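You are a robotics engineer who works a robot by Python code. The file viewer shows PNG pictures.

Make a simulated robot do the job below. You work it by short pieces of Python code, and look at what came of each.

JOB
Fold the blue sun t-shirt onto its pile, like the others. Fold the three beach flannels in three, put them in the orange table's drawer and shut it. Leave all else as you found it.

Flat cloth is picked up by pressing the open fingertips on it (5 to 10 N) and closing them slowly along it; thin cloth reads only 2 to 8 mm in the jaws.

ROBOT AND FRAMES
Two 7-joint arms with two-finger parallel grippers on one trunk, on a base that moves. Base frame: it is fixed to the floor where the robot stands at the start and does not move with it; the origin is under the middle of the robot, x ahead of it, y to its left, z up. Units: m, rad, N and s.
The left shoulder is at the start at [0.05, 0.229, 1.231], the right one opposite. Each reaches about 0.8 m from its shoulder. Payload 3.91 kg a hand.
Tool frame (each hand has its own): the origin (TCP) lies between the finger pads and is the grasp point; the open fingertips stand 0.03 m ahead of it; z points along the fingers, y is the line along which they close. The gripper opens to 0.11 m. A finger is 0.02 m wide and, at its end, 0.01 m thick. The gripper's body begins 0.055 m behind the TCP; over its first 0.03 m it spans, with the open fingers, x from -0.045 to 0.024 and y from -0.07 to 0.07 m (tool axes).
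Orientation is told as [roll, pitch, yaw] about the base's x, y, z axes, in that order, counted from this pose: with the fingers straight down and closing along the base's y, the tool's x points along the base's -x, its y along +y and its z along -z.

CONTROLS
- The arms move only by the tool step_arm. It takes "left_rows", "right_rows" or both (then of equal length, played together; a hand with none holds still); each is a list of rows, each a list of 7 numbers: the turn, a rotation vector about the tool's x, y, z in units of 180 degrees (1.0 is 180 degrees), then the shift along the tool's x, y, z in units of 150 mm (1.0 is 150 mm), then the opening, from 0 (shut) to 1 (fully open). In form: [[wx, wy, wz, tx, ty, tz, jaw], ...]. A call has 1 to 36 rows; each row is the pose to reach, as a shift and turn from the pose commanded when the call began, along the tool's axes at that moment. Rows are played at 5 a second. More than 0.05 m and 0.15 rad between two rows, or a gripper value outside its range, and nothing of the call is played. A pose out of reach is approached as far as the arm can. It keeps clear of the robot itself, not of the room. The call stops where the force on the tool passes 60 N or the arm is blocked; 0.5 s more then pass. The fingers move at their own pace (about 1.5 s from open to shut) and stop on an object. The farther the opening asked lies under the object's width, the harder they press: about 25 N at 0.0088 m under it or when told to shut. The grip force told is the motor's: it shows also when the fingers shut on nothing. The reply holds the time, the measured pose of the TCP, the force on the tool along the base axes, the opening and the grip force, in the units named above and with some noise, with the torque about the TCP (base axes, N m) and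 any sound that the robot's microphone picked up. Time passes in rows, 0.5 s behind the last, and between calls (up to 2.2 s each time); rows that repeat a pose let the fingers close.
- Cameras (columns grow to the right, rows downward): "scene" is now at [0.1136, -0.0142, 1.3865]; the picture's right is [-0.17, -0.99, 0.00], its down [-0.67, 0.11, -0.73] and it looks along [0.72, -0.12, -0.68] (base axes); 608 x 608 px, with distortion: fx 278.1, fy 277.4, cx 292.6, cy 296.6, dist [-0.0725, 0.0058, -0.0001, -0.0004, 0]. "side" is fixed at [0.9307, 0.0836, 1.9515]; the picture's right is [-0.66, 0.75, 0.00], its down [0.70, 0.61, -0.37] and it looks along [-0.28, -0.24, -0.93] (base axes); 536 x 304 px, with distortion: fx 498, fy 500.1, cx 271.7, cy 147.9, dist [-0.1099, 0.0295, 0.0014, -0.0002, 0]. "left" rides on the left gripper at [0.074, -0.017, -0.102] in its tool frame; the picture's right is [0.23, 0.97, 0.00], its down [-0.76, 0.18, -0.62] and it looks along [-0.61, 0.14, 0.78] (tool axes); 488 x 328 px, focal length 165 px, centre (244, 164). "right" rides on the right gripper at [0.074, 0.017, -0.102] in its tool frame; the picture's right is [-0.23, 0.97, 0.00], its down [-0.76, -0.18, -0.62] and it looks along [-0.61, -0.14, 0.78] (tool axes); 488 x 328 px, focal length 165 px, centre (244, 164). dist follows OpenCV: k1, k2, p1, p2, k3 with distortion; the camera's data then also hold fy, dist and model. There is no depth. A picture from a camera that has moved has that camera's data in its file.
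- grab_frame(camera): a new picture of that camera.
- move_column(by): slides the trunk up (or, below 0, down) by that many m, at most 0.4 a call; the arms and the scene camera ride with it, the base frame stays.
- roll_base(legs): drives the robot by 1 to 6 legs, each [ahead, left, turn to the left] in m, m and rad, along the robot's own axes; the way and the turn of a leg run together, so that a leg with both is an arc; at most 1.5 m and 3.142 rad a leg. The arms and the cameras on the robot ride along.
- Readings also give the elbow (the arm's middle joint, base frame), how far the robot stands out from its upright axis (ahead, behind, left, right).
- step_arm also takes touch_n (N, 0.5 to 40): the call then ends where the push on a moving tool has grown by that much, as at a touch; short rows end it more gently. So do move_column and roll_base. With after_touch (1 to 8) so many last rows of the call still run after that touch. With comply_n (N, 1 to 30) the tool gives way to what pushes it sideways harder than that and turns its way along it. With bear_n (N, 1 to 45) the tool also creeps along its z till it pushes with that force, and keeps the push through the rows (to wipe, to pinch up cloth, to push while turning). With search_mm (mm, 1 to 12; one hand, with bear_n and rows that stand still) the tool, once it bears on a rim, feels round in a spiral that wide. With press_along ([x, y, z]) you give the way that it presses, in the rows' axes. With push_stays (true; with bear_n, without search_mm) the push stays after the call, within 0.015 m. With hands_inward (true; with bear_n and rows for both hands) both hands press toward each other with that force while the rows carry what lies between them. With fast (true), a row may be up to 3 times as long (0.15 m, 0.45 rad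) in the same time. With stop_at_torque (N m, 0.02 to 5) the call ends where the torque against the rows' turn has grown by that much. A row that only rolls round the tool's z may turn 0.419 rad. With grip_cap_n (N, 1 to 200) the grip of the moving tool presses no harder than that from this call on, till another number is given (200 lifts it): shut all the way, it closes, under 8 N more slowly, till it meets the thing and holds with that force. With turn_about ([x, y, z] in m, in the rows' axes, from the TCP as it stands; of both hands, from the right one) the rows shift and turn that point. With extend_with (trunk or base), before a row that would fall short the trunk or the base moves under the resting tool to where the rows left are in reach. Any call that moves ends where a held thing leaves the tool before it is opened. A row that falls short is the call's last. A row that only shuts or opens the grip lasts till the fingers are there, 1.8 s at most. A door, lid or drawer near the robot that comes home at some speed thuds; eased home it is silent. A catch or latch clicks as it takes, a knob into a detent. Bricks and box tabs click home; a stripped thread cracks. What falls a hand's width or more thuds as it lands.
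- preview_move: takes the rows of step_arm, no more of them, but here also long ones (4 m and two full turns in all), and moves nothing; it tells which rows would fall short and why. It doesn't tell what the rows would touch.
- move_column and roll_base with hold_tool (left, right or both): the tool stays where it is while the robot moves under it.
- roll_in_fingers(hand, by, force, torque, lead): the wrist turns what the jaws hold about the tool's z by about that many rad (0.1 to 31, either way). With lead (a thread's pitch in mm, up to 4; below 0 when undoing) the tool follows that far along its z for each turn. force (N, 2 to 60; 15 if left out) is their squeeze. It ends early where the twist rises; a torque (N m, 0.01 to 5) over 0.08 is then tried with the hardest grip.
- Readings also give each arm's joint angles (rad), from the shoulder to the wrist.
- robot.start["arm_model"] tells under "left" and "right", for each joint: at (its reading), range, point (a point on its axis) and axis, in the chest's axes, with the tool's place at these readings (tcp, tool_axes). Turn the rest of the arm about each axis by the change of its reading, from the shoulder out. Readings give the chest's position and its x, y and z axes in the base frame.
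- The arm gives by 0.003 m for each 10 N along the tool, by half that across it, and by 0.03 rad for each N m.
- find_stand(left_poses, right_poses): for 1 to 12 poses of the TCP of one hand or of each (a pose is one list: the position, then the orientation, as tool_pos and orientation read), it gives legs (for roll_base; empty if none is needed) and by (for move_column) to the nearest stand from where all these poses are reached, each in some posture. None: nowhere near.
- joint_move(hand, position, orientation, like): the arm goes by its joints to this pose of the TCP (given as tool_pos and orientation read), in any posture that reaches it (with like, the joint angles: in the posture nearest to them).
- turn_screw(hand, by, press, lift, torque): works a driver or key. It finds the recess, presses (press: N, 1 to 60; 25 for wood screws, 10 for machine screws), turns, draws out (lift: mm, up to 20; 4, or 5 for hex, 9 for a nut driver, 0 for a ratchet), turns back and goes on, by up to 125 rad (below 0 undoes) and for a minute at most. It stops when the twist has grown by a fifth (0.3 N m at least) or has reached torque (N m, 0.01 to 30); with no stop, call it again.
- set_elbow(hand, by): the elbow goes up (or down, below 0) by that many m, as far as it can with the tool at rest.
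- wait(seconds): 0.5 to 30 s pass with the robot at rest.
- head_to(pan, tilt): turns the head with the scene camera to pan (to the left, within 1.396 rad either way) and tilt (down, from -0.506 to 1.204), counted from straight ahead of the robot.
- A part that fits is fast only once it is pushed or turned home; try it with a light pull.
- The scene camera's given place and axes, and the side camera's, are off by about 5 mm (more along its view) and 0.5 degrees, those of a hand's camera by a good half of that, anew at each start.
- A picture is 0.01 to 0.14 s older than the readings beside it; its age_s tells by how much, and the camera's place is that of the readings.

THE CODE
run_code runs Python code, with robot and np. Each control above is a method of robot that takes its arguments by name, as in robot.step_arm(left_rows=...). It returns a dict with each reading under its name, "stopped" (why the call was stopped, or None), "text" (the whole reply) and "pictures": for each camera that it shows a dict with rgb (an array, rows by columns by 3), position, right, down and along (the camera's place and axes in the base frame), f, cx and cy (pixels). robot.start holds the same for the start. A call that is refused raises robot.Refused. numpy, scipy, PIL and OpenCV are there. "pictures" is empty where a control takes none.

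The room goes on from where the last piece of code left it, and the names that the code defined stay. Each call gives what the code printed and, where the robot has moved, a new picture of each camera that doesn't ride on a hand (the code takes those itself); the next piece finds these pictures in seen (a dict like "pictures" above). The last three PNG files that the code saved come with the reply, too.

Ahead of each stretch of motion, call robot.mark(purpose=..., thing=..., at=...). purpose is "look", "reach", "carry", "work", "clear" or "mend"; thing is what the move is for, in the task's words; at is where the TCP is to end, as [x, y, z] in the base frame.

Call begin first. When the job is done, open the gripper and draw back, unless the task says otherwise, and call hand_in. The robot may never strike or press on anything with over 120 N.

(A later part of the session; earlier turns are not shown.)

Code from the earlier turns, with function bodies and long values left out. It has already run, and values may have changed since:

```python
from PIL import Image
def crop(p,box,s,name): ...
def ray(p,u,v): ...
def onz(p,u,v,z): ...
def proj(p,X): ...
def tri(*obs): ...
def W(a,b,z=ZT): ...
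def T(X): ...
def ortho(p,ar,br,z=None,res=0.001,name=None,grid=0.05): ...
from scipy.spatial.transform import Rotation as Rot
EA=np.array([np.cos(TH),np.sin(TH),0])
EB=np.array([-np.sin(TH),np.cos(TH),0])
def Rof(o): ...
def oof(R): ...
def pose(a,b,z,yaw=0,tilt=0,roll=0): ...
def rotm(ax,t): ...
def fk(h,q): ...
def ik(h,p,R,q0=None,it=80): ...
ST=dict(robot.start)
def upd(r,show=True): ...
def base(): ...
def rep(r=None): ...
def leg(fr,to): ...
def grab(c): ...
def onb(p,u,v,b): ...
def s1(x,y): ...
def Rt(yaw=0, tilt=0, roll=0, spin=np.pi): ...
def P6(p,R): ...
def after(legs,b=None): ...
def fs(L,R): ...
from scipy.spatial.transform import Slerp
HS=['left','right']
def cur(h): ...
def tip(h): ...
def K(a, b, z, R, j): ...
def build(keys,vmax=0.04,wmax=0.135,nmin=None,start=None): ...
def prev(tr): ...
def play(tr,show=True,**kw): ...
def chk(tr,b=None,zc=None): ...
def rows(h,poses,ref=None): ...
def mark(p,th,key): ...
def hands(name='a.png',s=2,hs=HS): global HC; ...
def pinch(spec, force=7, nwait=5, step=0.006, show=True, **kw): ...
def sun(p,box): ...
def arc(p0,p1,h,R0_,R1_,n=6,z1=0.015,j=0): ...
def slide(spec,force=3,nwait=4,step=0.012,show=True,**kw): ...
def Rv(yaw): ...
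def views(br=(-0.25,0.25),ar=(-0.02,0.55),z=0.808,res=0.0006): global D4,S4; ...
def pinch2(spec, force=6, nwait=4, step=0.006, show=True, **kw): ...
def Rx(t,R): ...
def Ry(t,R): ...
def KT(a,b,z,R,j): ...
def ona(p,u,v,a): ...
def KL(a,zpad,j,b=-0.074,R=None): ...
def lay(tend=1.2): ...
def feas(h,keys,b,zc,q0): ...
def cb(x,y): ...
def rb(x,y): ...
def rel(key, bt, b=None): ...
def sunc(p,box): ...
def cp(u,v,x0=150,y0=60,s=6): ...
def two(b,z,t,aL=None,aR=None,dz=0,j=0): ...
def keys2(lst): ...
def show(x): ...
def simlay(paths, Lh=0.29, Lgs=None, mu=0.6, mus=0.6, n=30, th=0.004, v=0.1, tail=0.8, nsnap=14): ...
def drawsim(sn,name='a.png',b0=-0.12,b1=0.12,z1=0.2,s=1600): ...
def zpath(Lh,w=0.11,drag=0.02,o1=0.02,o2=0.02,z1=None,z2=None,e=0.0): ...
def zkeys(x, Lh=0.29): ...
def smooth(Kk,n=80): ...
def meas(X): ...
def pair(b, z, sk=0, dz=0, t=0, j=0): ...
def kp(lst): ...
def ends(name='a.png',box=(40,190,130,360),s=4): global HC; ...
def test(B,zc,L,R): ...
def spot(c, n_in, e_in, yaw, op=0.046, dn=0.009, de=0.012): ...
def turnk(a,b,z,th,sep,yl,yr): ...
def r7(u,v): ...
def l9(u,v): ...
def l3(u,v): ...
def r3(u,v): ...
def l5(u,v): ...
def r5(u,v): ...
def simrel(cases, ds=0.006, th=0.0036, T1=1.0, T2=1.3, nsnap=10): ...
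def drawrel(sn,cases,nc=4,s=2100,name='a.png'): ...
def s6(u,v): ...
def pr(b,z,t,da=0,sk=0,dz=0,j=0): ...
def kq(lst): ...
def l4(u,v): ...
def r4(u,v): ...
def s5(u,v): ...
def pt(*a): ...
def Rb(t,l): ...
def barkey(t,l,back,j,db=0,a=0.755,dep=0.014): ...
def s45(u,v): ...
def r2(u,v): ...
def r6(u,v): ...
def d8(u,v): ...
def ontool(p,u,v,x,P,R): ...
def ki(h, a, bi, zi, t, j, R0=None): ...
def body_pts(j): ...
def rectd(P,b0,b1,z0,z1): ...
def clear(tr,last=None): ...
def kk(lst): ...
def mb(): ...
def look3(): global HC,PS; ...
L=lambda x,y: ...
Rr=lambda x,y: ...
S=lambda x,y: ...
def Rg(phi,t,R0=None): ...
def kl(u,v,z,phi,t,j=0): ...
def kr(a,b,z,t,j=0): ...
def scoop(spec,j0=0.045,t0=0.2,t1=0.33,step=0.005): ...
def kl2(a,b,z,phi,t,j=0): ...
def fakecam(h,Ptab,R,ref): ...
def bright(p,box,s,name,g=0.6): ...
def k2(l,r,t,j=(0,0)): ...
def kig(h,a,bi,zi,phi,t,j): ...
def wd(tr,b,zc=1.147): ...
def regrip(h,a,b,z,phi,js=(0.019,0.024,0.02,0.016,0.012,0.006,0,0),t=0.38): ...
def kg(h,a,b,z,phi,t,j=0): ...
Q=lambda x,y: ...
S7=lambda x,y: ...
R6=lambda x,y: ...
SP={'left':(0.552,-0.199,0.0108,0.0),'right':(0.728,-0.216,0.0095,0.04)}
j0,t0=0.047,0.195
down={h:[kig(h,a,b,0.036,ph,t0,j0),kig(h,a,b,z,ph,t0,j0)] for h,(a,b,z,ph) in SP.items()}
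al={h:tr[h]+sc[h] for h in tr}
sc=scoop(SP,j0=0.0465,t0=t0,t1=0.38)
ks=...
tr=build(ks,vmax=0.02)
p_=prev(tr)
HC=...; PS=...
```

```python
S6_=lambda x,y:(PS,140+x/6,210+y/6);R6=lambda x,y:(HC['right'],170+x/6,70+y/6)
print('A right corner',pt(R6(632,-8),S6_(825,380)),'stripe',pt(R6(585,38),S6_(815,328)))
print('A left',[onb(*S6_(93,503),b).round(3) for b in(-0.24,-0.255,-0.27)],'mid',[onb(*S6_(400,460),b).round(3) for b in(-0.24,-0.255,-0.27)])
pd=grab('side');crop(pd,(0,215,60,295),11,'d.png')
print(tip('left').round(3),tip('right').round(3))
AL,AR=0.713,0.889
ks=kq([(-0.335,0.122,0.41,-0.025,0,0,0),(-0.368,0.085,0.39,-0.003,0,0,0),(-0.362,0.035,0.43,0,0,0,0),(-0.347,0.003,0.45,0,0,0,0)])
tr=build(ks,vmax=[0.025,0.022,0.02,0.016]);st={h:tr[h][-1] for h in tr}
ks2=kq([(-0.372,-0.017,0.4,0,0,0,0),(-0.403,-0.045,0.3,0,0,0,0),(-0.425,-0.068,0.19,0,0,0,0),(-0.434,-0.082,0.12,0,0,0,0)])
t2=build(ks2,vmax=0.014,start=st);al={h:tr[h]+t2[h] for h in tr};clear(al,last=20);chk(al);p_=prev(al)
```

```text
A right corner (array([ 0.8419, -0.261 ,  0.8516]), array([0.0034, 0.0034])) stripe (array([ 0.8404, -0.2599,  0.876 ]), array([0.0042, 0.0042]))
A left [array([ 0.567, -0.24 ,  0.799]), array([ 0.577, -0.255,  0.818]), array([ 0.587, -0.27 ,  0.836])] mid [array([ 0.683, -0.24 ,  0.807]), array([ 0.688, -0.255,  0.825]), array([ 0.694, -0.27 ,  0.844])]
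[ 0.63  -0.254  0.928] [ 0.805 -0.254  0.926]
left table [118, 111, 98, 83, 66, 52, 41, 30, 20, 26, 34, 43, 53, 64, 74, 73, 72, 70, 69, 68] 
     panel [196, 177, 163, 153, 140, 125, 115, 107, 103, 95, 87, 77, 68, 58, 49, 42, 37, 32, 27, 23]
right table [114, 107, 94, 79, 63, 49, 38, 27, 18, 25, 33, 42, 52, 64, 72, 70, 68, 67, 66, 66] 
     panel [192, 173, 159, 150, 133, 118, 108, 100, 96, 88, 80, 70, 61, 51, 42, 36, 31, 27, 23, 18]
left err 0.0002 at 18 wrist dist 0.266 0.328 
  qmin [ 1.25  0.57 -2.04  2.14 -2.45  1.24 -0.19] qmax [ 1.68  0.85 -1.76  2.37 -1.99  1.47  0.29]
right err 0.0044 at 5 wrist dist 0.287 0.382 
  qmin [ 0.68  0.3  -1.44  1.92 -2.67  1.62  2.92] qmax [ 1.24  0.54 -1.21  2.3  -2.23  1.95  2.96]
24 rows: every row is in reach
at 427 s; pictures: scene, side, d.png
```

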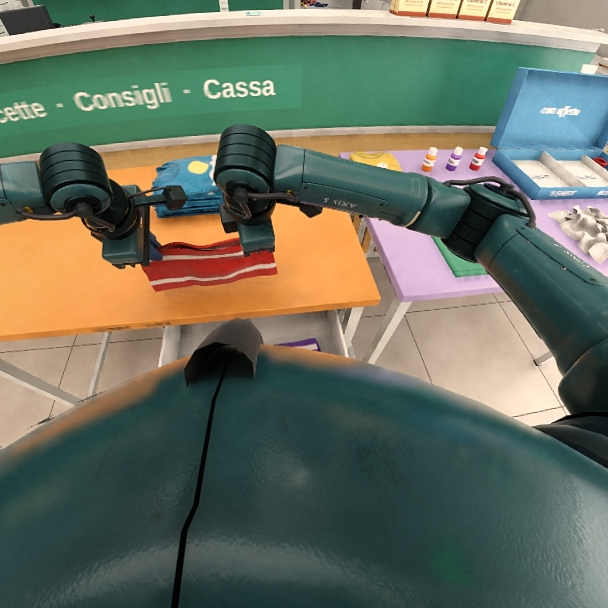

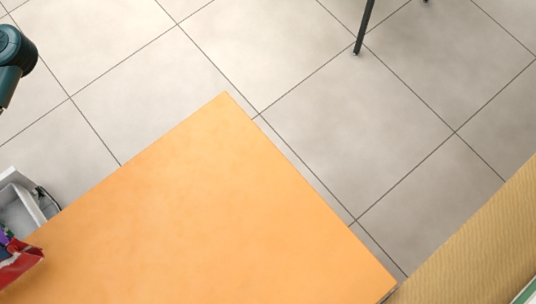

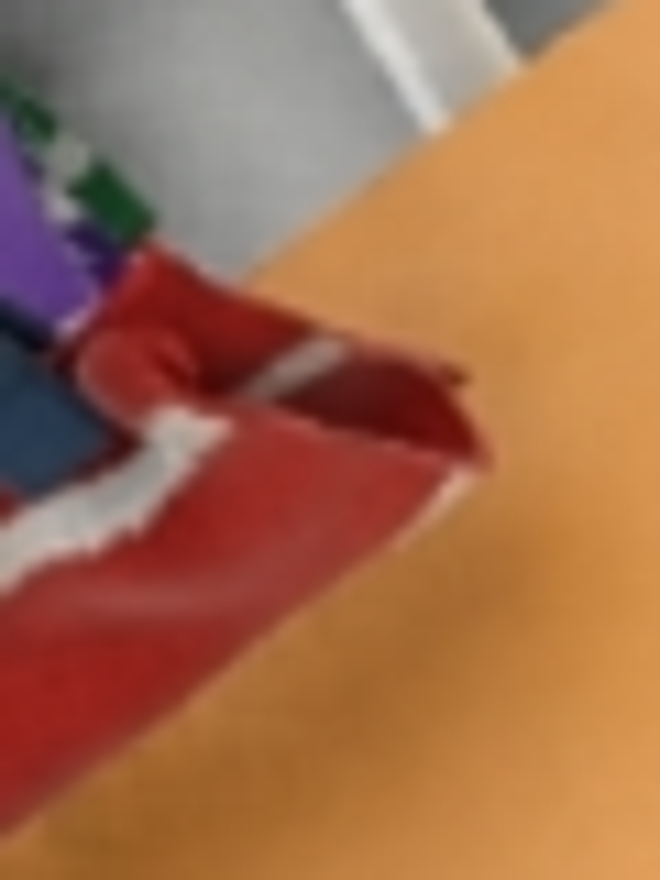

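```python
ks=kq([(-0.335,0.122,0.41,-0.025,0,0,0),(-0.368,0.085,0.39,-0.003,0,0,0),(-0.362,0.03,0.43,0,0,0.004,0),(-0.347,-0.006,0.45,0,0,0.012,0)])
tr=build(ks,vmax=[0.025,0.022,0.02,0.016]);st={h:tr[h][-1] for h in tr}
ks2=kq([(-0.372,-0.022,0.41,0,0,0.014,0),(-0.405,-0.044,0.31,0,0,0.008,0),(-0.428,-0.067,0.2,0,0,0.004,0),(-0.438,-0.082,0.12,0,0,0,0)])
t2=build(ks2,vmax=0.014,start=st);al={h:tr[h]+t2[h] for h in tr};clear(al,last=16);p_=prev(al)
if 'every row' in p_['text']:
    mark('carry','red beach flannel',ks2['left'][-1])
    r=play(tr)
    HC={h:grab(h) for h in HS};bright(HC['left'],(170,0,390,200),4,'l.png',0.65);bright(HC['right'],(190,50,380,200),5,'r.png',0.65)
    crop(grab('side'),(0,205,40,275),12,'d.png')
```

```text
left table [65, 50, 39, 28, 19, 26, 34, 43, 54, 65, 76, 79, 77, 75, 73, 72] 
     panel [138, 122, 112, 105, 101, 94, 87, 78, 70, 60, 52, 45, 40, 34, 29, 23]
right table [59, 44, 32, 24, 18, 25, 33, 42, 54, 66, 72, 71, 71, 70, 70, 70] 
     panel [129, 111, 99, 90, 85, 77, 68, 59, 52, 44, 38, 33, 29, 25, 22, 18]
24 rows: every row is in reach
t 430.4 stopped None base [ 0.818 -0.732  1.574] chest z 1.1474
  left [ 0.7141 -0.3604  0.8304] F [0.7, 0.1, -0.2] w 0.0071 g 21.5 q [ 1.42  0.59 -1.98  2.21 -2.44  1.36  0.25]
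  right [ 0.8886 -0.3599  0.814 ] F [-1.4, 0.3, -0.2] w 0.0075 g 10.8 q [ 0.89  0.54 -1.48  2.13 -2.65  1.62  2.97]
  > left joints allow a turn about the tool's z of: [3.84, -3.491] | right joints allow a turn about the tool's z of: [0.349, -6.283] | stops so far: 1
at 431 s; pictures: scene, side, l.png, r.png, d.png
```

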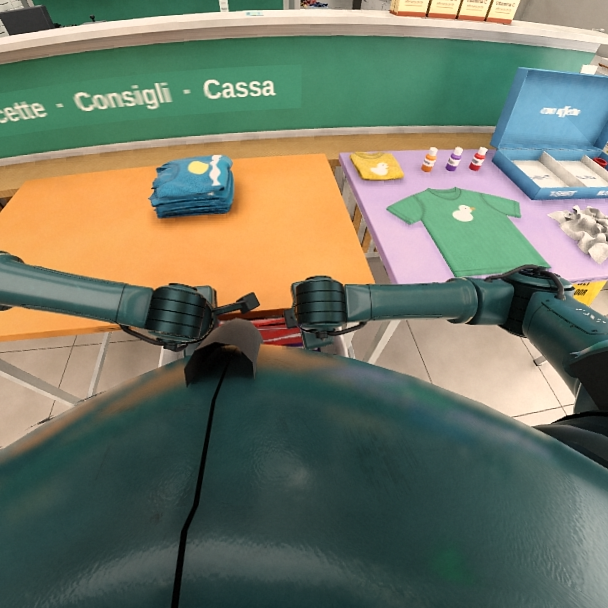

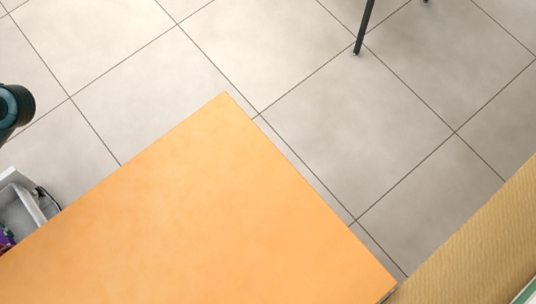

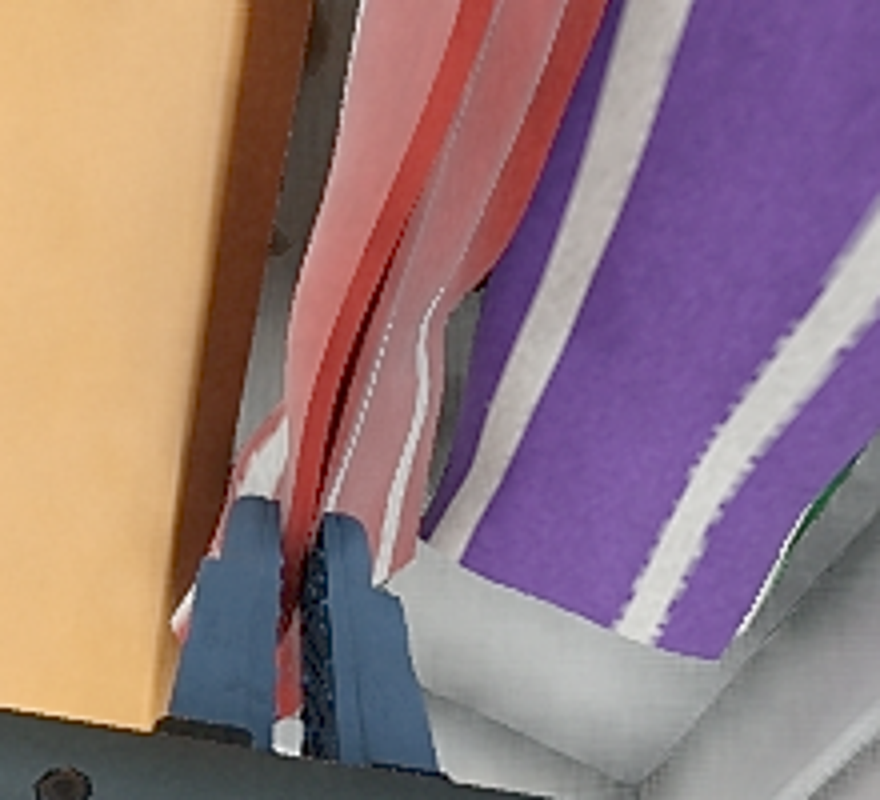

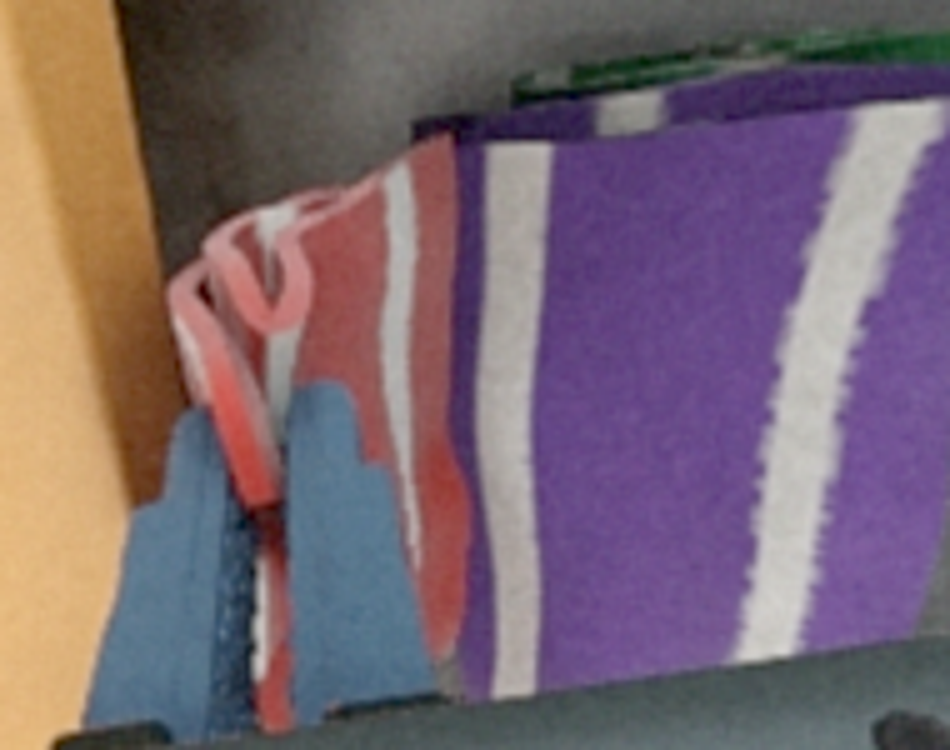

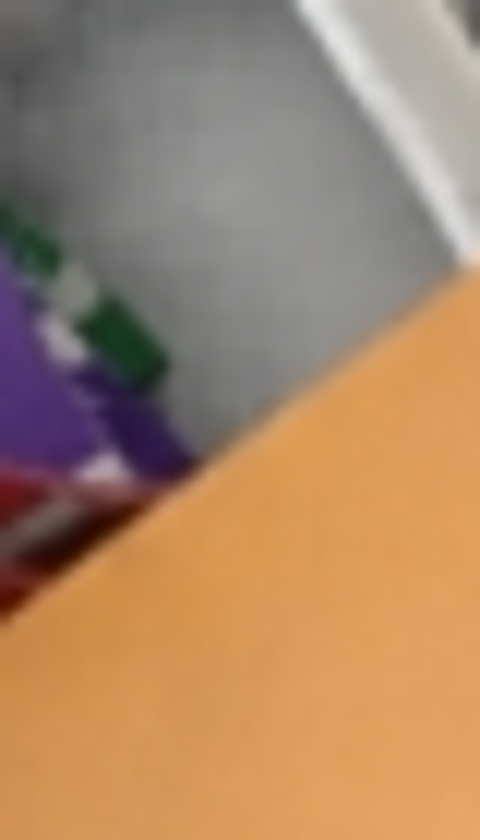

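```python
rep()
ks2=kq([(-0.364,-0.002,0.44,0,0,0.014,0),(-0.388,-0.02,0.37,0,0,0.014,0),(-0.413,-0.045,0.28,0,0,0.008,0),(-0.431,-0.067,0.19,0,0,0.004,0),(-0.439,-0.082,0.12,0,0,0,0)])
tr=build(ks2,vmax=0.014);clear(tr);p_=prev(tr)
if 'every row' in p_['text']:
    mark('carry','red beach flannel',ks2['left'][-1])
    r=play(tr)
    HC={h:grab(h) for h in HS};bright(HC['left'],(130,0,350,200),4,'l.png',0.65);bright(HC['right'],(140,60,330,200),5,'r.png',0.65)
    crop(grab('side'),(0,205,40,275),12,'d.png')
```

```text
t 430.4 stopped None base [ 0.818 -0.732  1.574] chest z 1.1474
  left [ 0.7141 -0.3604  0.8304] F [0.7, 0.1, -0.2] w 0.0071 g 21.5 q [ 1.42  0.59 -1.98  2.21 -2.44  1.36  0.25]
  right [ 0.8886 -0.3599  0.814 ] F [-1.4, 0.3, -0.2] w 0.0075 g 10.8 q [ 0.89  0.54 -1.48  2.13 -2.65  1.62  2.97]
left table [28, 37, 47, 59, 68, 76, 83, 80, 77, 75, 73] 
     panel [100, 96, 88, 77, 69, 61, 52, 43, 35, 28, 23]
right table [25, 35, 46, 58, 67, 75, 75, 73, 72, 72, 71] 
     panel [82, 77, 69, 57, 50, 44, 38, 32, 26, 21, 18]
11 rows: every row is in reach
t 433.9 stopped None base [ 0.818 -0.732  1.574] chest z 1.1482
  left [ 0.713  -0.4424  0.7507] F [0.4, 0.1, 0.3] w 0.0071 g 21.6 q [ 1.24  0.57 -2.04  2.14 -2.32  1.24  0.23]
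  right [ 0.8891 -0.4425  0.7467] F [-0.8, 0.4, -0.2] w 0.0075 g 9.9 q [ 0.73  0.54 -1.5   2.08 -2.5   1.58  2.96]
  > left joints allow a turn about the tool's z of: [3.665, -3.665] | right joints allow a turn about the tool's z of: [0.524, -6.283] | stops so far: 1
at 434 s; pictures: scene, side, l.png, r.png, d.png
```

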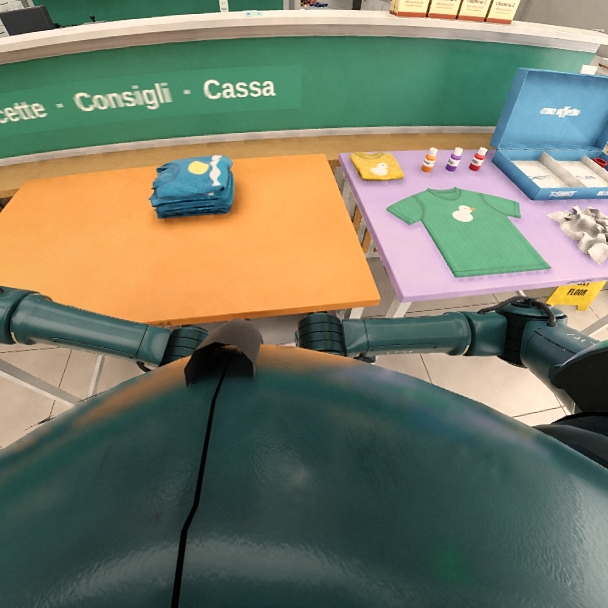

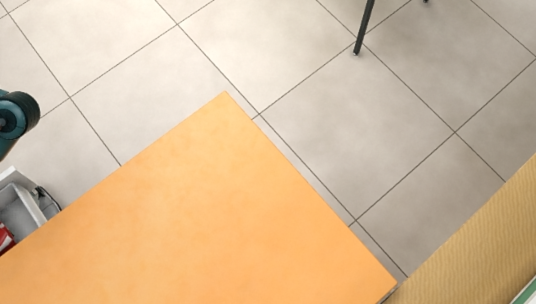

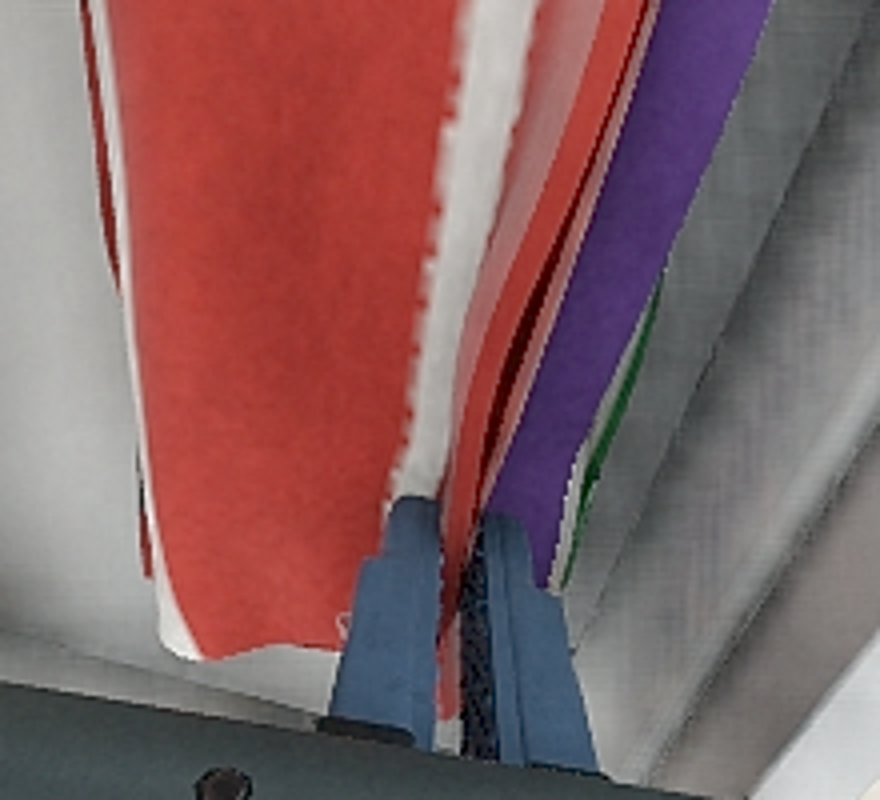

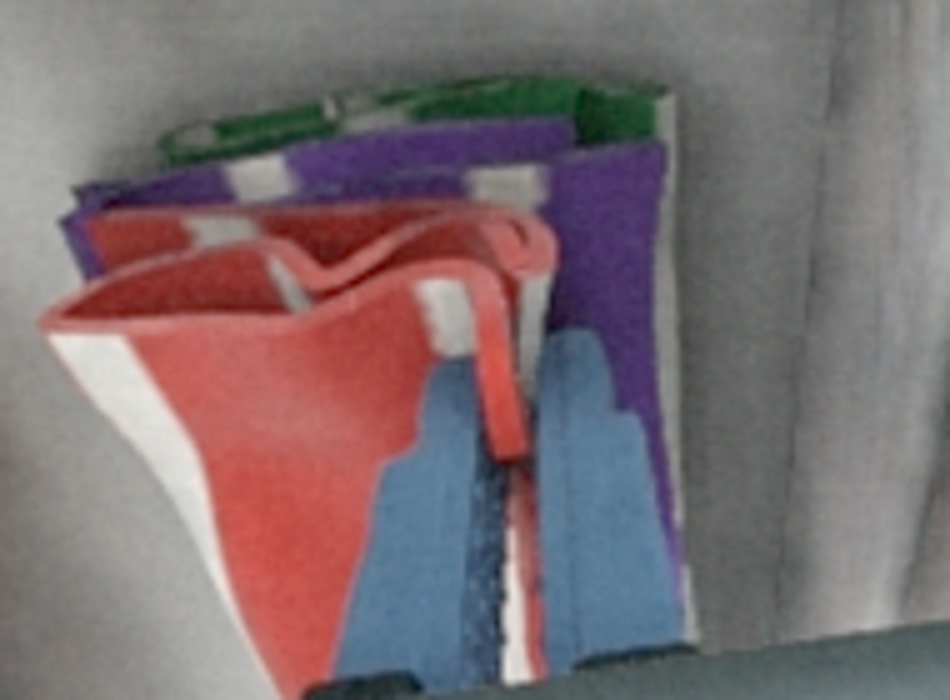

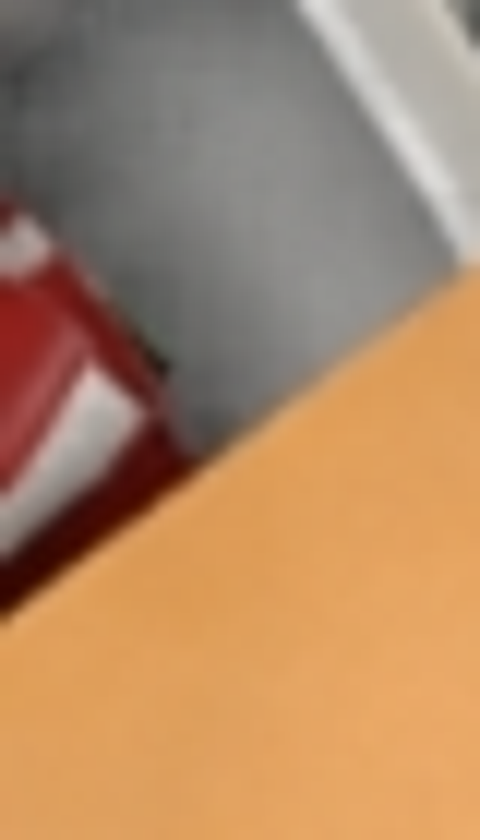

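```python
ks=kq([(-0.441,-0.078,0.11,0,0,0,0.022),(-0.443,-0.074,0.1,0,0,0,0.042),(-0.443,-0.07,0.09,0,0,0,0.058),(-0.436,-0.04,0.09,0,0,0,0.058),(-0.41,0.012,0.1,0,0,0,0.052)])
tr=build(ks,vmax=0.02,nmin=[2,2,2,2,2]);clear(tr);p_=prev(tr)
if 'every row' in p_['text']:
    mark('clear','red beach flannel',ks['left'][-1])
    r=play(tr)
    pl0,pr0=HC['left'],HC['right']
    HC={h:grab(h) for h in HS}
    bright(HC['right'],(150,50,350,200),5,'r.png');bright(HC['left'],(150,0,370,190),4,'l.png')
    crop(grab('side'),(0,205,40,275),12,'d.png')
```

```text
left table [74, 75, 76, 76, 76, 76, 78, 76, 71, 69, 61] 
     panel [25, 27, 21, 16, 13, 9, 12, 22, 36, 50, 69]
right table [71, 72, 73, 74, 73, 73, 75, 75, 70, 66, 59] 
     panel [21, 23, 20, 15, 11, 8, 11, 19, 35, 48, 66]
11 rows: every row is in reach
t 436.4 stopped None base [ 0.818 -0.732  1.574] chest z 1.1473
  left [ 0.7126 -0.4133  0.8446] F [-0.3, 0.2, -0.1] w 0.0517 g 0.1 q [ 1.46  0.62 -1.89  2.23 -1.99  1.34  0.12]
  right [ 0.8887 -0.4129  0.8411] F [-0.1, 0.1, -0.7] w 0.0524 g 0.0 q [ 0.9   0.52 -1.33  2.17 -2.22  1.78  2.96]
  > left joints allow a turn about the tool's z of: [3.316, -3.316] | right joints allow a turn about the tool's z of: [0.175, -6.283] | stops so far: 1
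at 436 s; pictures: scene, side, r.png, l.png, d.png
```

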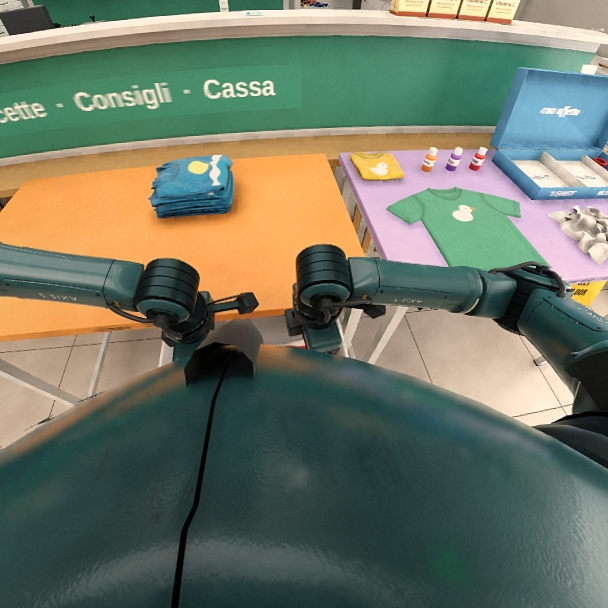

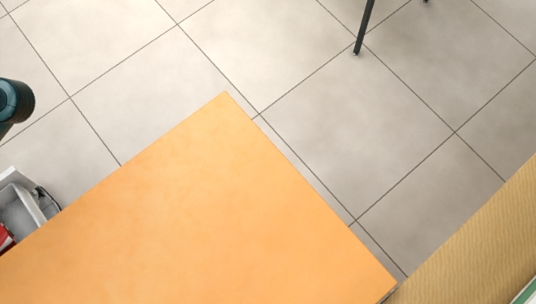

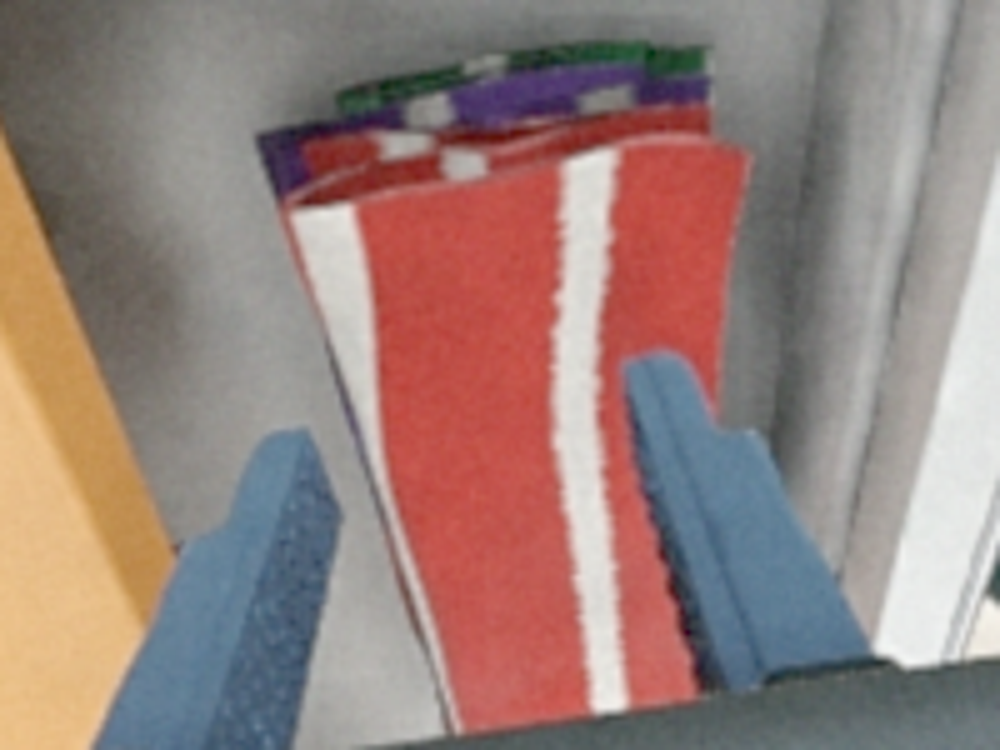

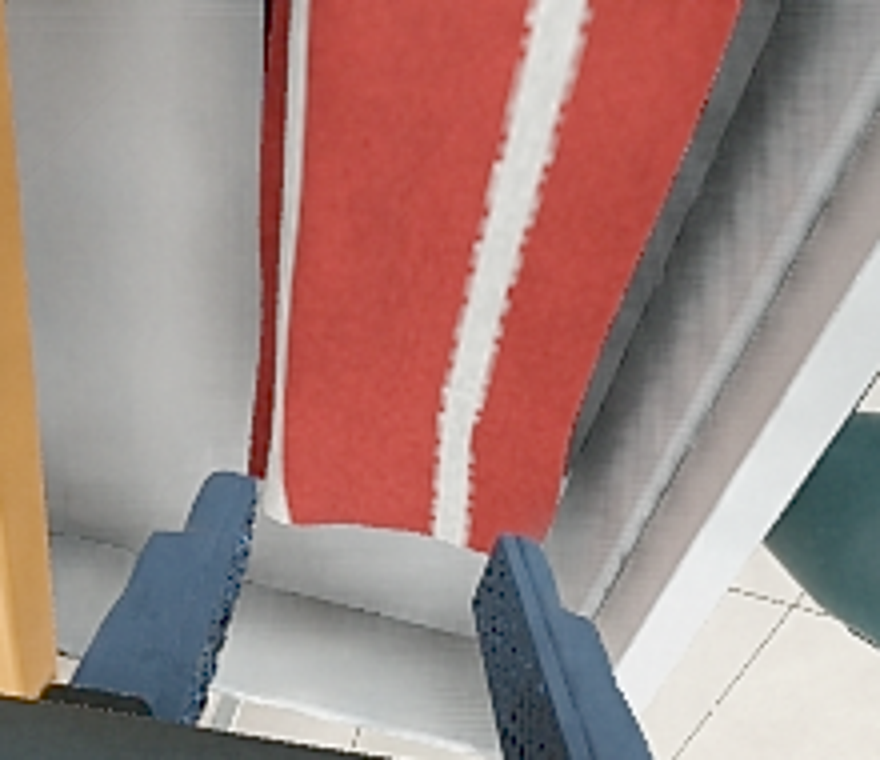

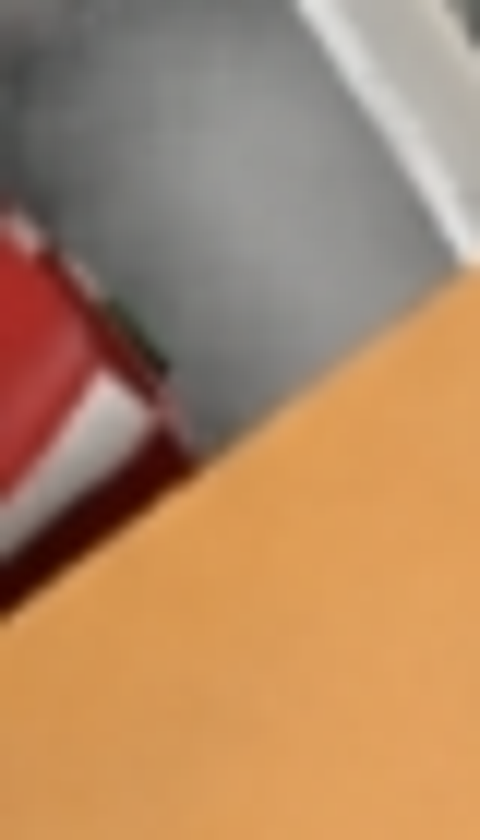

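```python
pd=grab('side')
print('stripe2 left',pt((pd,105/12,205+375/12),(HC['left'],150+291/4,523/4)), pt((pl0,130+203/4,658/4),(HC['left'],150+291/4,523/4)))
print('stripe2 right',pt((pr0,140+125/5,60+333/5),(HC['right'],150+355/5,50+205/5)))
i1=ortho(HC['left'],(0.64,0.84),(-0.52,-0.30),z=0.715,res=0.0005,grid=0.02)
i2=ortho(HC['right'],(0.78,0.98),(-0.52,-0.30),z=0.712,res=0.0005,grid=0.02)
im=np.vstack([i2,i1]).astype(float)/255;Image.fromarray((im**0.65*255).astype(np.uint8)).save('o.png')
bright(pl0,(0,0,488,328),2,'l.png',0.55);bright(pr0,(0,0,488,328),2,'r.png',0.55)
```

```text
stripe2 left (array([ 0.6629, -0.3813,  0.7228]), array([0.0037, 0.0037])) (array([ 0.6638, -0.3788,  0.7208]), array([0.0009, 0.0009]))
stripe2 right (array([ 0.911 , -0.3751,  0.7276]), array([0.0002, 0.0002]))
at 436 s; pictures: o.png, l.png, r.png
```

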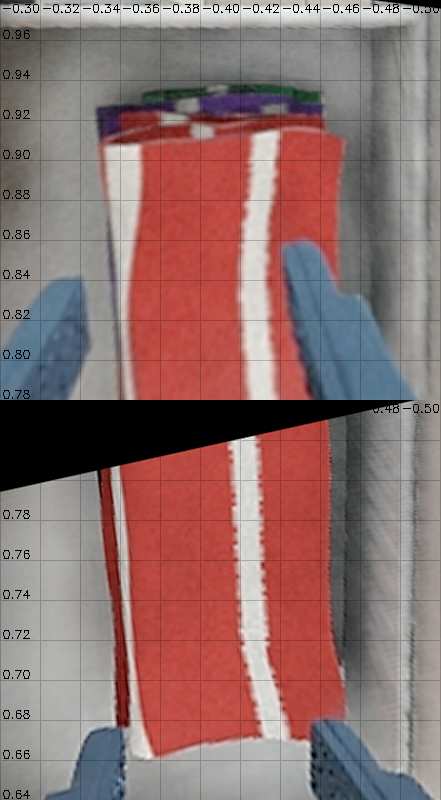

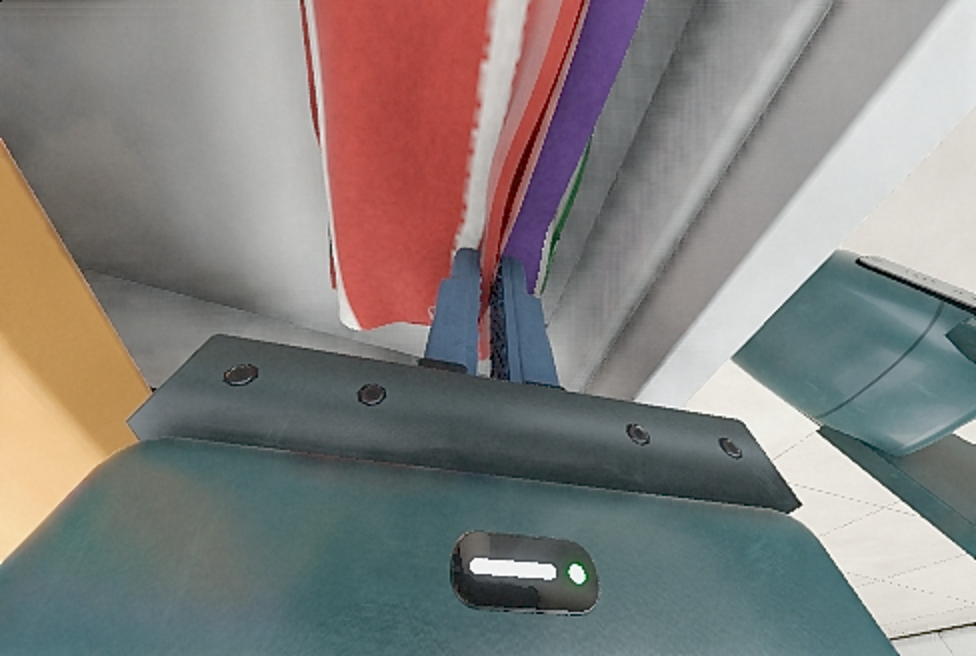

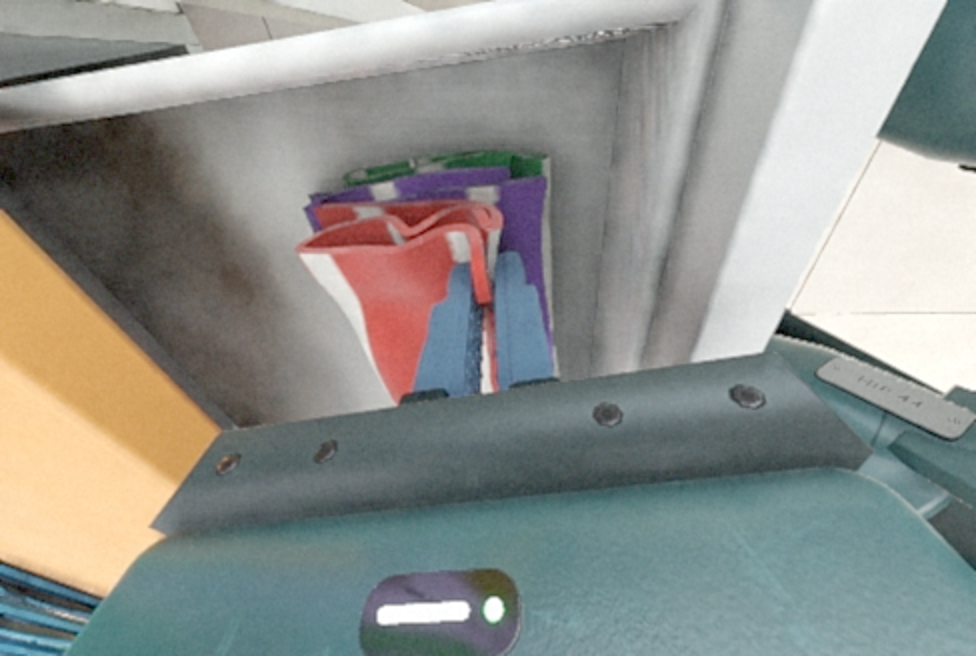

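```python
print('panel top outer L',[T(onz(HC['left'],150+x/4,y/4,0.775)).round(3) for x,y in[(855,410),(640,725)]],'inner',[T(onz(HC['left'],150+x/4,y/4,0.775)).round(3) for x,y in[(878,245),(620,660)]])
bar=np.array([0.774,-0.554,0.710])
def dense(keys,n=6):
    out=[]
    for A,B in zip(keys[:-1],keys[1:]):
        for f in np.linspace(0,1,n,endpoint=False):
            out.append((A[0]*(1-f)+B[0]*f,Slerp([0,1],Rot.from_matrix([A[1],B[1]]))(f).as_matrix(),A[2]))
    out.append(keys[-1]);return [(p-0.03*R[:,2],R,j) for p,R,j in out]
for bb in(-0.90,-0.915):
  for l in(0,0.15):
    keys=[barkey(0.52,l,0.06,0.03),barkey(0.52,l,0,0.03),barkey(0.82,l,0,0,db=0.226)]
    print('stand',bb,'lean',l);chk({'left':dense(keys)},b=(0.83,bb,1.571))
print(T(barkey(0.52,0,0,0)[0]),barkey(0.52,0,0,0)[1].round(2))
```

```text
panel top outer L [array([ 0.761, -0.513,  0.775]), array([ 0.652, -0.513,  0.775])] inner [array([ 0.792, -0.496,  0.775]), array([ 0.676, -0.494,  0.775])]
stand -0.9 lean 0
left err 0.0002 at 2 wrist dist 0.305 0.5 
  qmin [ 1.19  0.23 -2.19  1.36 -2.83  0.92  0.39] qmax [ 1.29  0.41 -2.13  2.23 -2.72  1.51  0.54]
stand -0.9 lean 0.15
left err 0.1013 at 6 wrist dist 0.29 0.493 
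  qmin [ 1.25  0.31 -1.97  1.14 -2.29  0.55 -0.3 ] qmax [ 1.4   0.53 -1.97  2.2  -2.29  1.27  0.24]
stand -0.915 lean 0
left err 0.0002 at 2 wrist dist 0.314 0.511 
  qmin [ 1.2   0.23 -2.15  1.29 -2.82  0.89  0.34] qmax [ 1.26  0.42 -2.1   2.2  -2.7   1.48  0.5 ]
stand -0.915 lean 0.15
left err 0.0477 at 6 wrist dist 0.299 0.505 
  qmin [ 1.23  0.29 -2.03  1.23 -2.59  0.65  0.05] qmax [ 1.31  0.55 -2.03  2.22 -2.59  1.28  0.34]
[ 0.755      -0.54704368  0.69785053] [[ 0.99 -0.14  0.08]
 [-0.16 -0.86  0.49]
 [-0.   -0.5  -0.87]]
at 436 s; pictures: none, as the robot has not moved
```

```python
b0=base();tgt=(0.83,-0.912,1.571)
robot.mark(purpose='reach',thing="orange table's drawer",at=[float(x) for x in np.array(ST['left_tool_pos'])+EA*(tgt[0]-b0[0])+EB*(tgt[1]-b0[1])])
r=upd(robot.roll_base(legs=[leg(b0,tgt)]))
HC={h:grab(h) for h in HS};hands('h.png',2)
PS=grab('scene');crop(PS,(130,170,400,380),3.5,'s.png')
```

```text
t 438.2 stopped None base [ 0.829 -0.912  1.573] chest z 1.1474
  left [ 0.7254 -0.5897  0.845 ] F [-0.2, 0.1, 0.0] w 0.0517 g 0.0 q [ 1.46  0.62 -1.89  2.23 -1.99  1.34  0.12]
  right [ 0.9015 -0.5906  0.8415] F [-0.1, 0.2, -0.2] w 0.0524 g 0.0 q [ 0.89  0.52 -1.33  2.18 -2.23  1.78  2.96]
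  > stops so far: 1
at 438 s; pictures: scene, side, h.png, s.png
```

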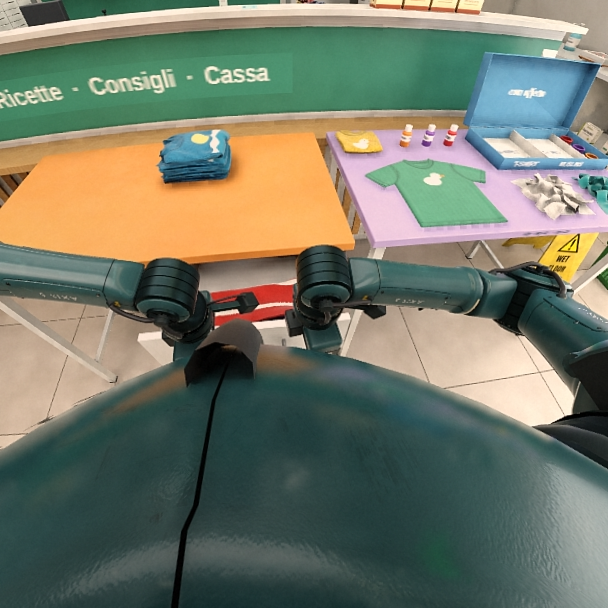

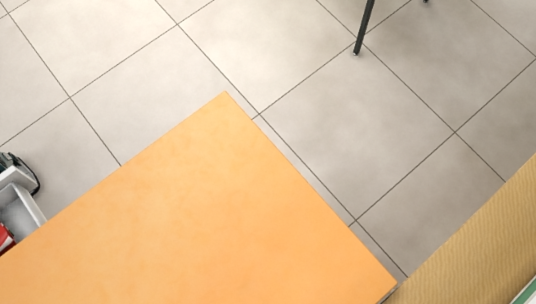

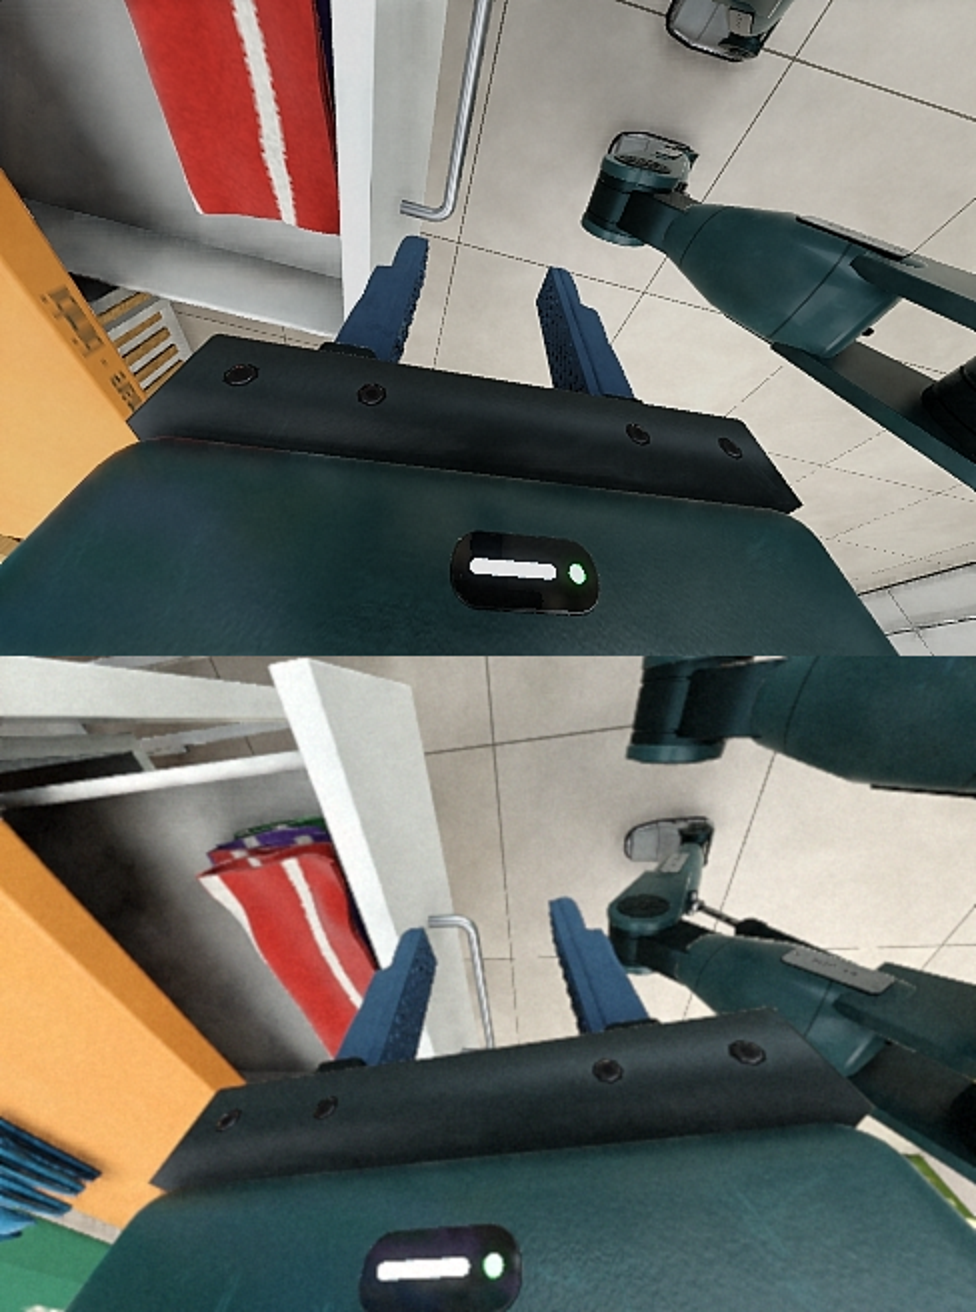

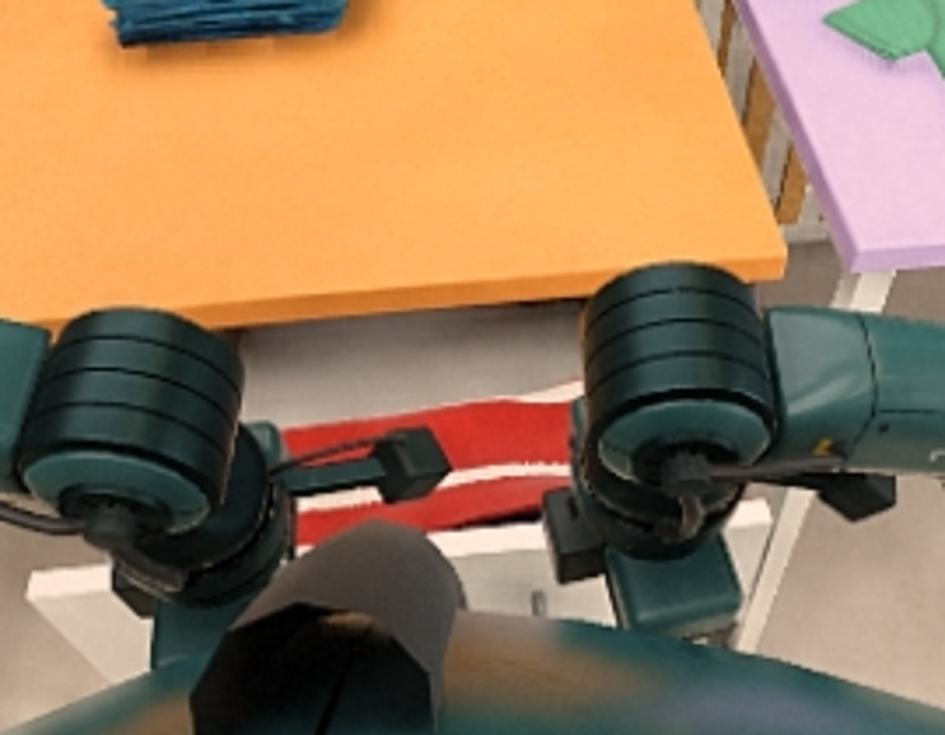

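```python
pl_=HC['left']
print('bar',[T(onz(pl_,u/2,v/2,0.710)).round(4) for u,v in[(482,5),(465,110),(450,195)]],'post',T(onz(pl_,402/2,207/2,0.710)).round(4))
print('panel top',[T(onz(pl_,u/2,v/2,0.772)).round(4) for u,v in[(374,10),(368,280),(333,10),(341,280)]])
def relrows(keysL,keysR=None,vm=0.03):
    k={'left':keysL}
    if keysR: k['right']=keysR
    return build(k,vmax=vm)
for l in(0,0.1):
    kL=[(W(0.74,-0.605,0.79),Rb(0.3,l/2),0.04),barkey(0.52,l,0.05,0.03),barkey(0.52,l,0,0.03),barkey(0.82,l,0,0.0,db=0.226)]
    tr=build({'left':kL},vmax=0.03);print('lean',l);p_=prev(tr)
```

```text
bar [array([ 0.8217, -0.5499,  0.71  ]), array([ 0.7745, -0.5497,  0.71  ]), array([ 0.7228, -0.5487,  0.71  ])] post [ 0.7054 -0.5156  0.71  ]
panel top [array([ 0.8053, -0.5165,  0.772 ]), array([ 0.6783, -0.5148,  0.772 ]), array([ 0.8016, -0.5   ,  0.772 ]), array([ 0.6733, -0.4975,  0.772 ])]
lean 0
14 rows: every row is in reach
lean 0.1
14 rows: every row is in reach
at 438 s; pictures: scene, side
```

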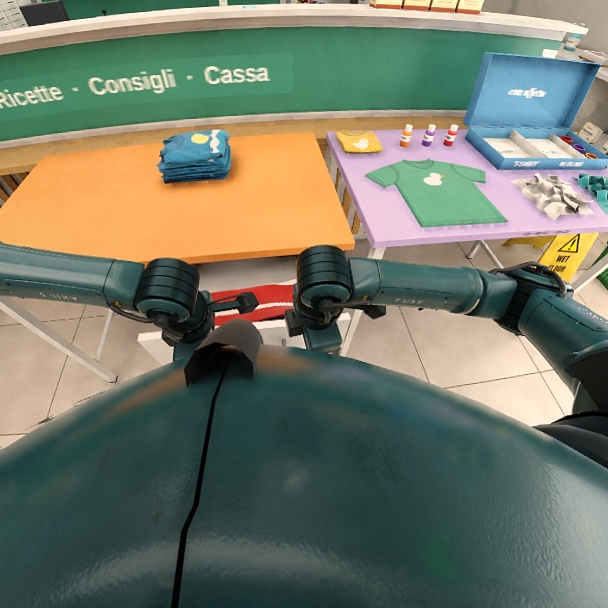

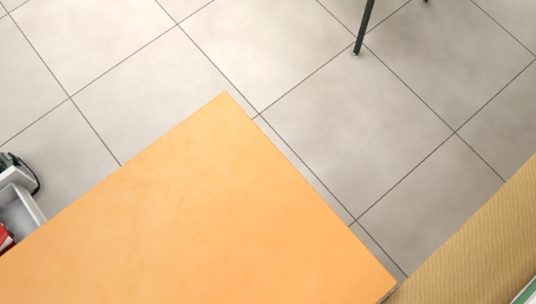

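```python
bar=np.array([0.774,-0.550,0.710]);LN=0.05
kL=[(W(0.738,-0.594,0.785),Rb(0.32,LN/2),0.04),barkey(0.52,LN,0.04,0.027),barkey(0.52,LN,0,0.026)]
kR=[(W(0.96,-0.595,0.84),Rx(0.1,Rv(-1.4)),0.052),(W(1.02,-0.60,0.87),Rx(0.08,Rv(-1.3)),0.052),(W(1.05,-0.60,0.885),Rx(0.06,Rv(-1.25)),0.052)]
tr=build({'left':kL,'right':kR},vmax=[0.03,0.025,0.014]);p_=prev(tr)
if 'every row' in p_['text']:
    mark('reach',"orange table's drawer",kL[-1])
    r=play(tr)
    HC['left']=grab('left');bright(HC['left'],(150,20,350,200),5,'l.png',0.9)
```

```text
9 rows: every row is in reach
t 440.9 stopped None base [ 0.831 -0.917  1.57 ] chest z 1.1478
  left [ 0.7541 -0.5581  0.7239] F [-0.4, 0.4, 0.1] w 0.0269 g 0.1 q [ 1.18  0.44 -2.12  2.   -2.8   1.26  0.44]
  right [ 1.0494 -0.6021  0.9149] F [-0.2, 0.1, -0.4] w 0.0524 g 0.0 q [ 0.95  1.1  -1.09  2.42 -1.86  1.7   2.49]
  > left joints allow a turn about the tool's z of: [3.84, -2.618] | right joints allow a turn about the tool's z of: [0.524, -5.411] | stops so far: 1
at 441 s; pictures: scene, side, l.png
```

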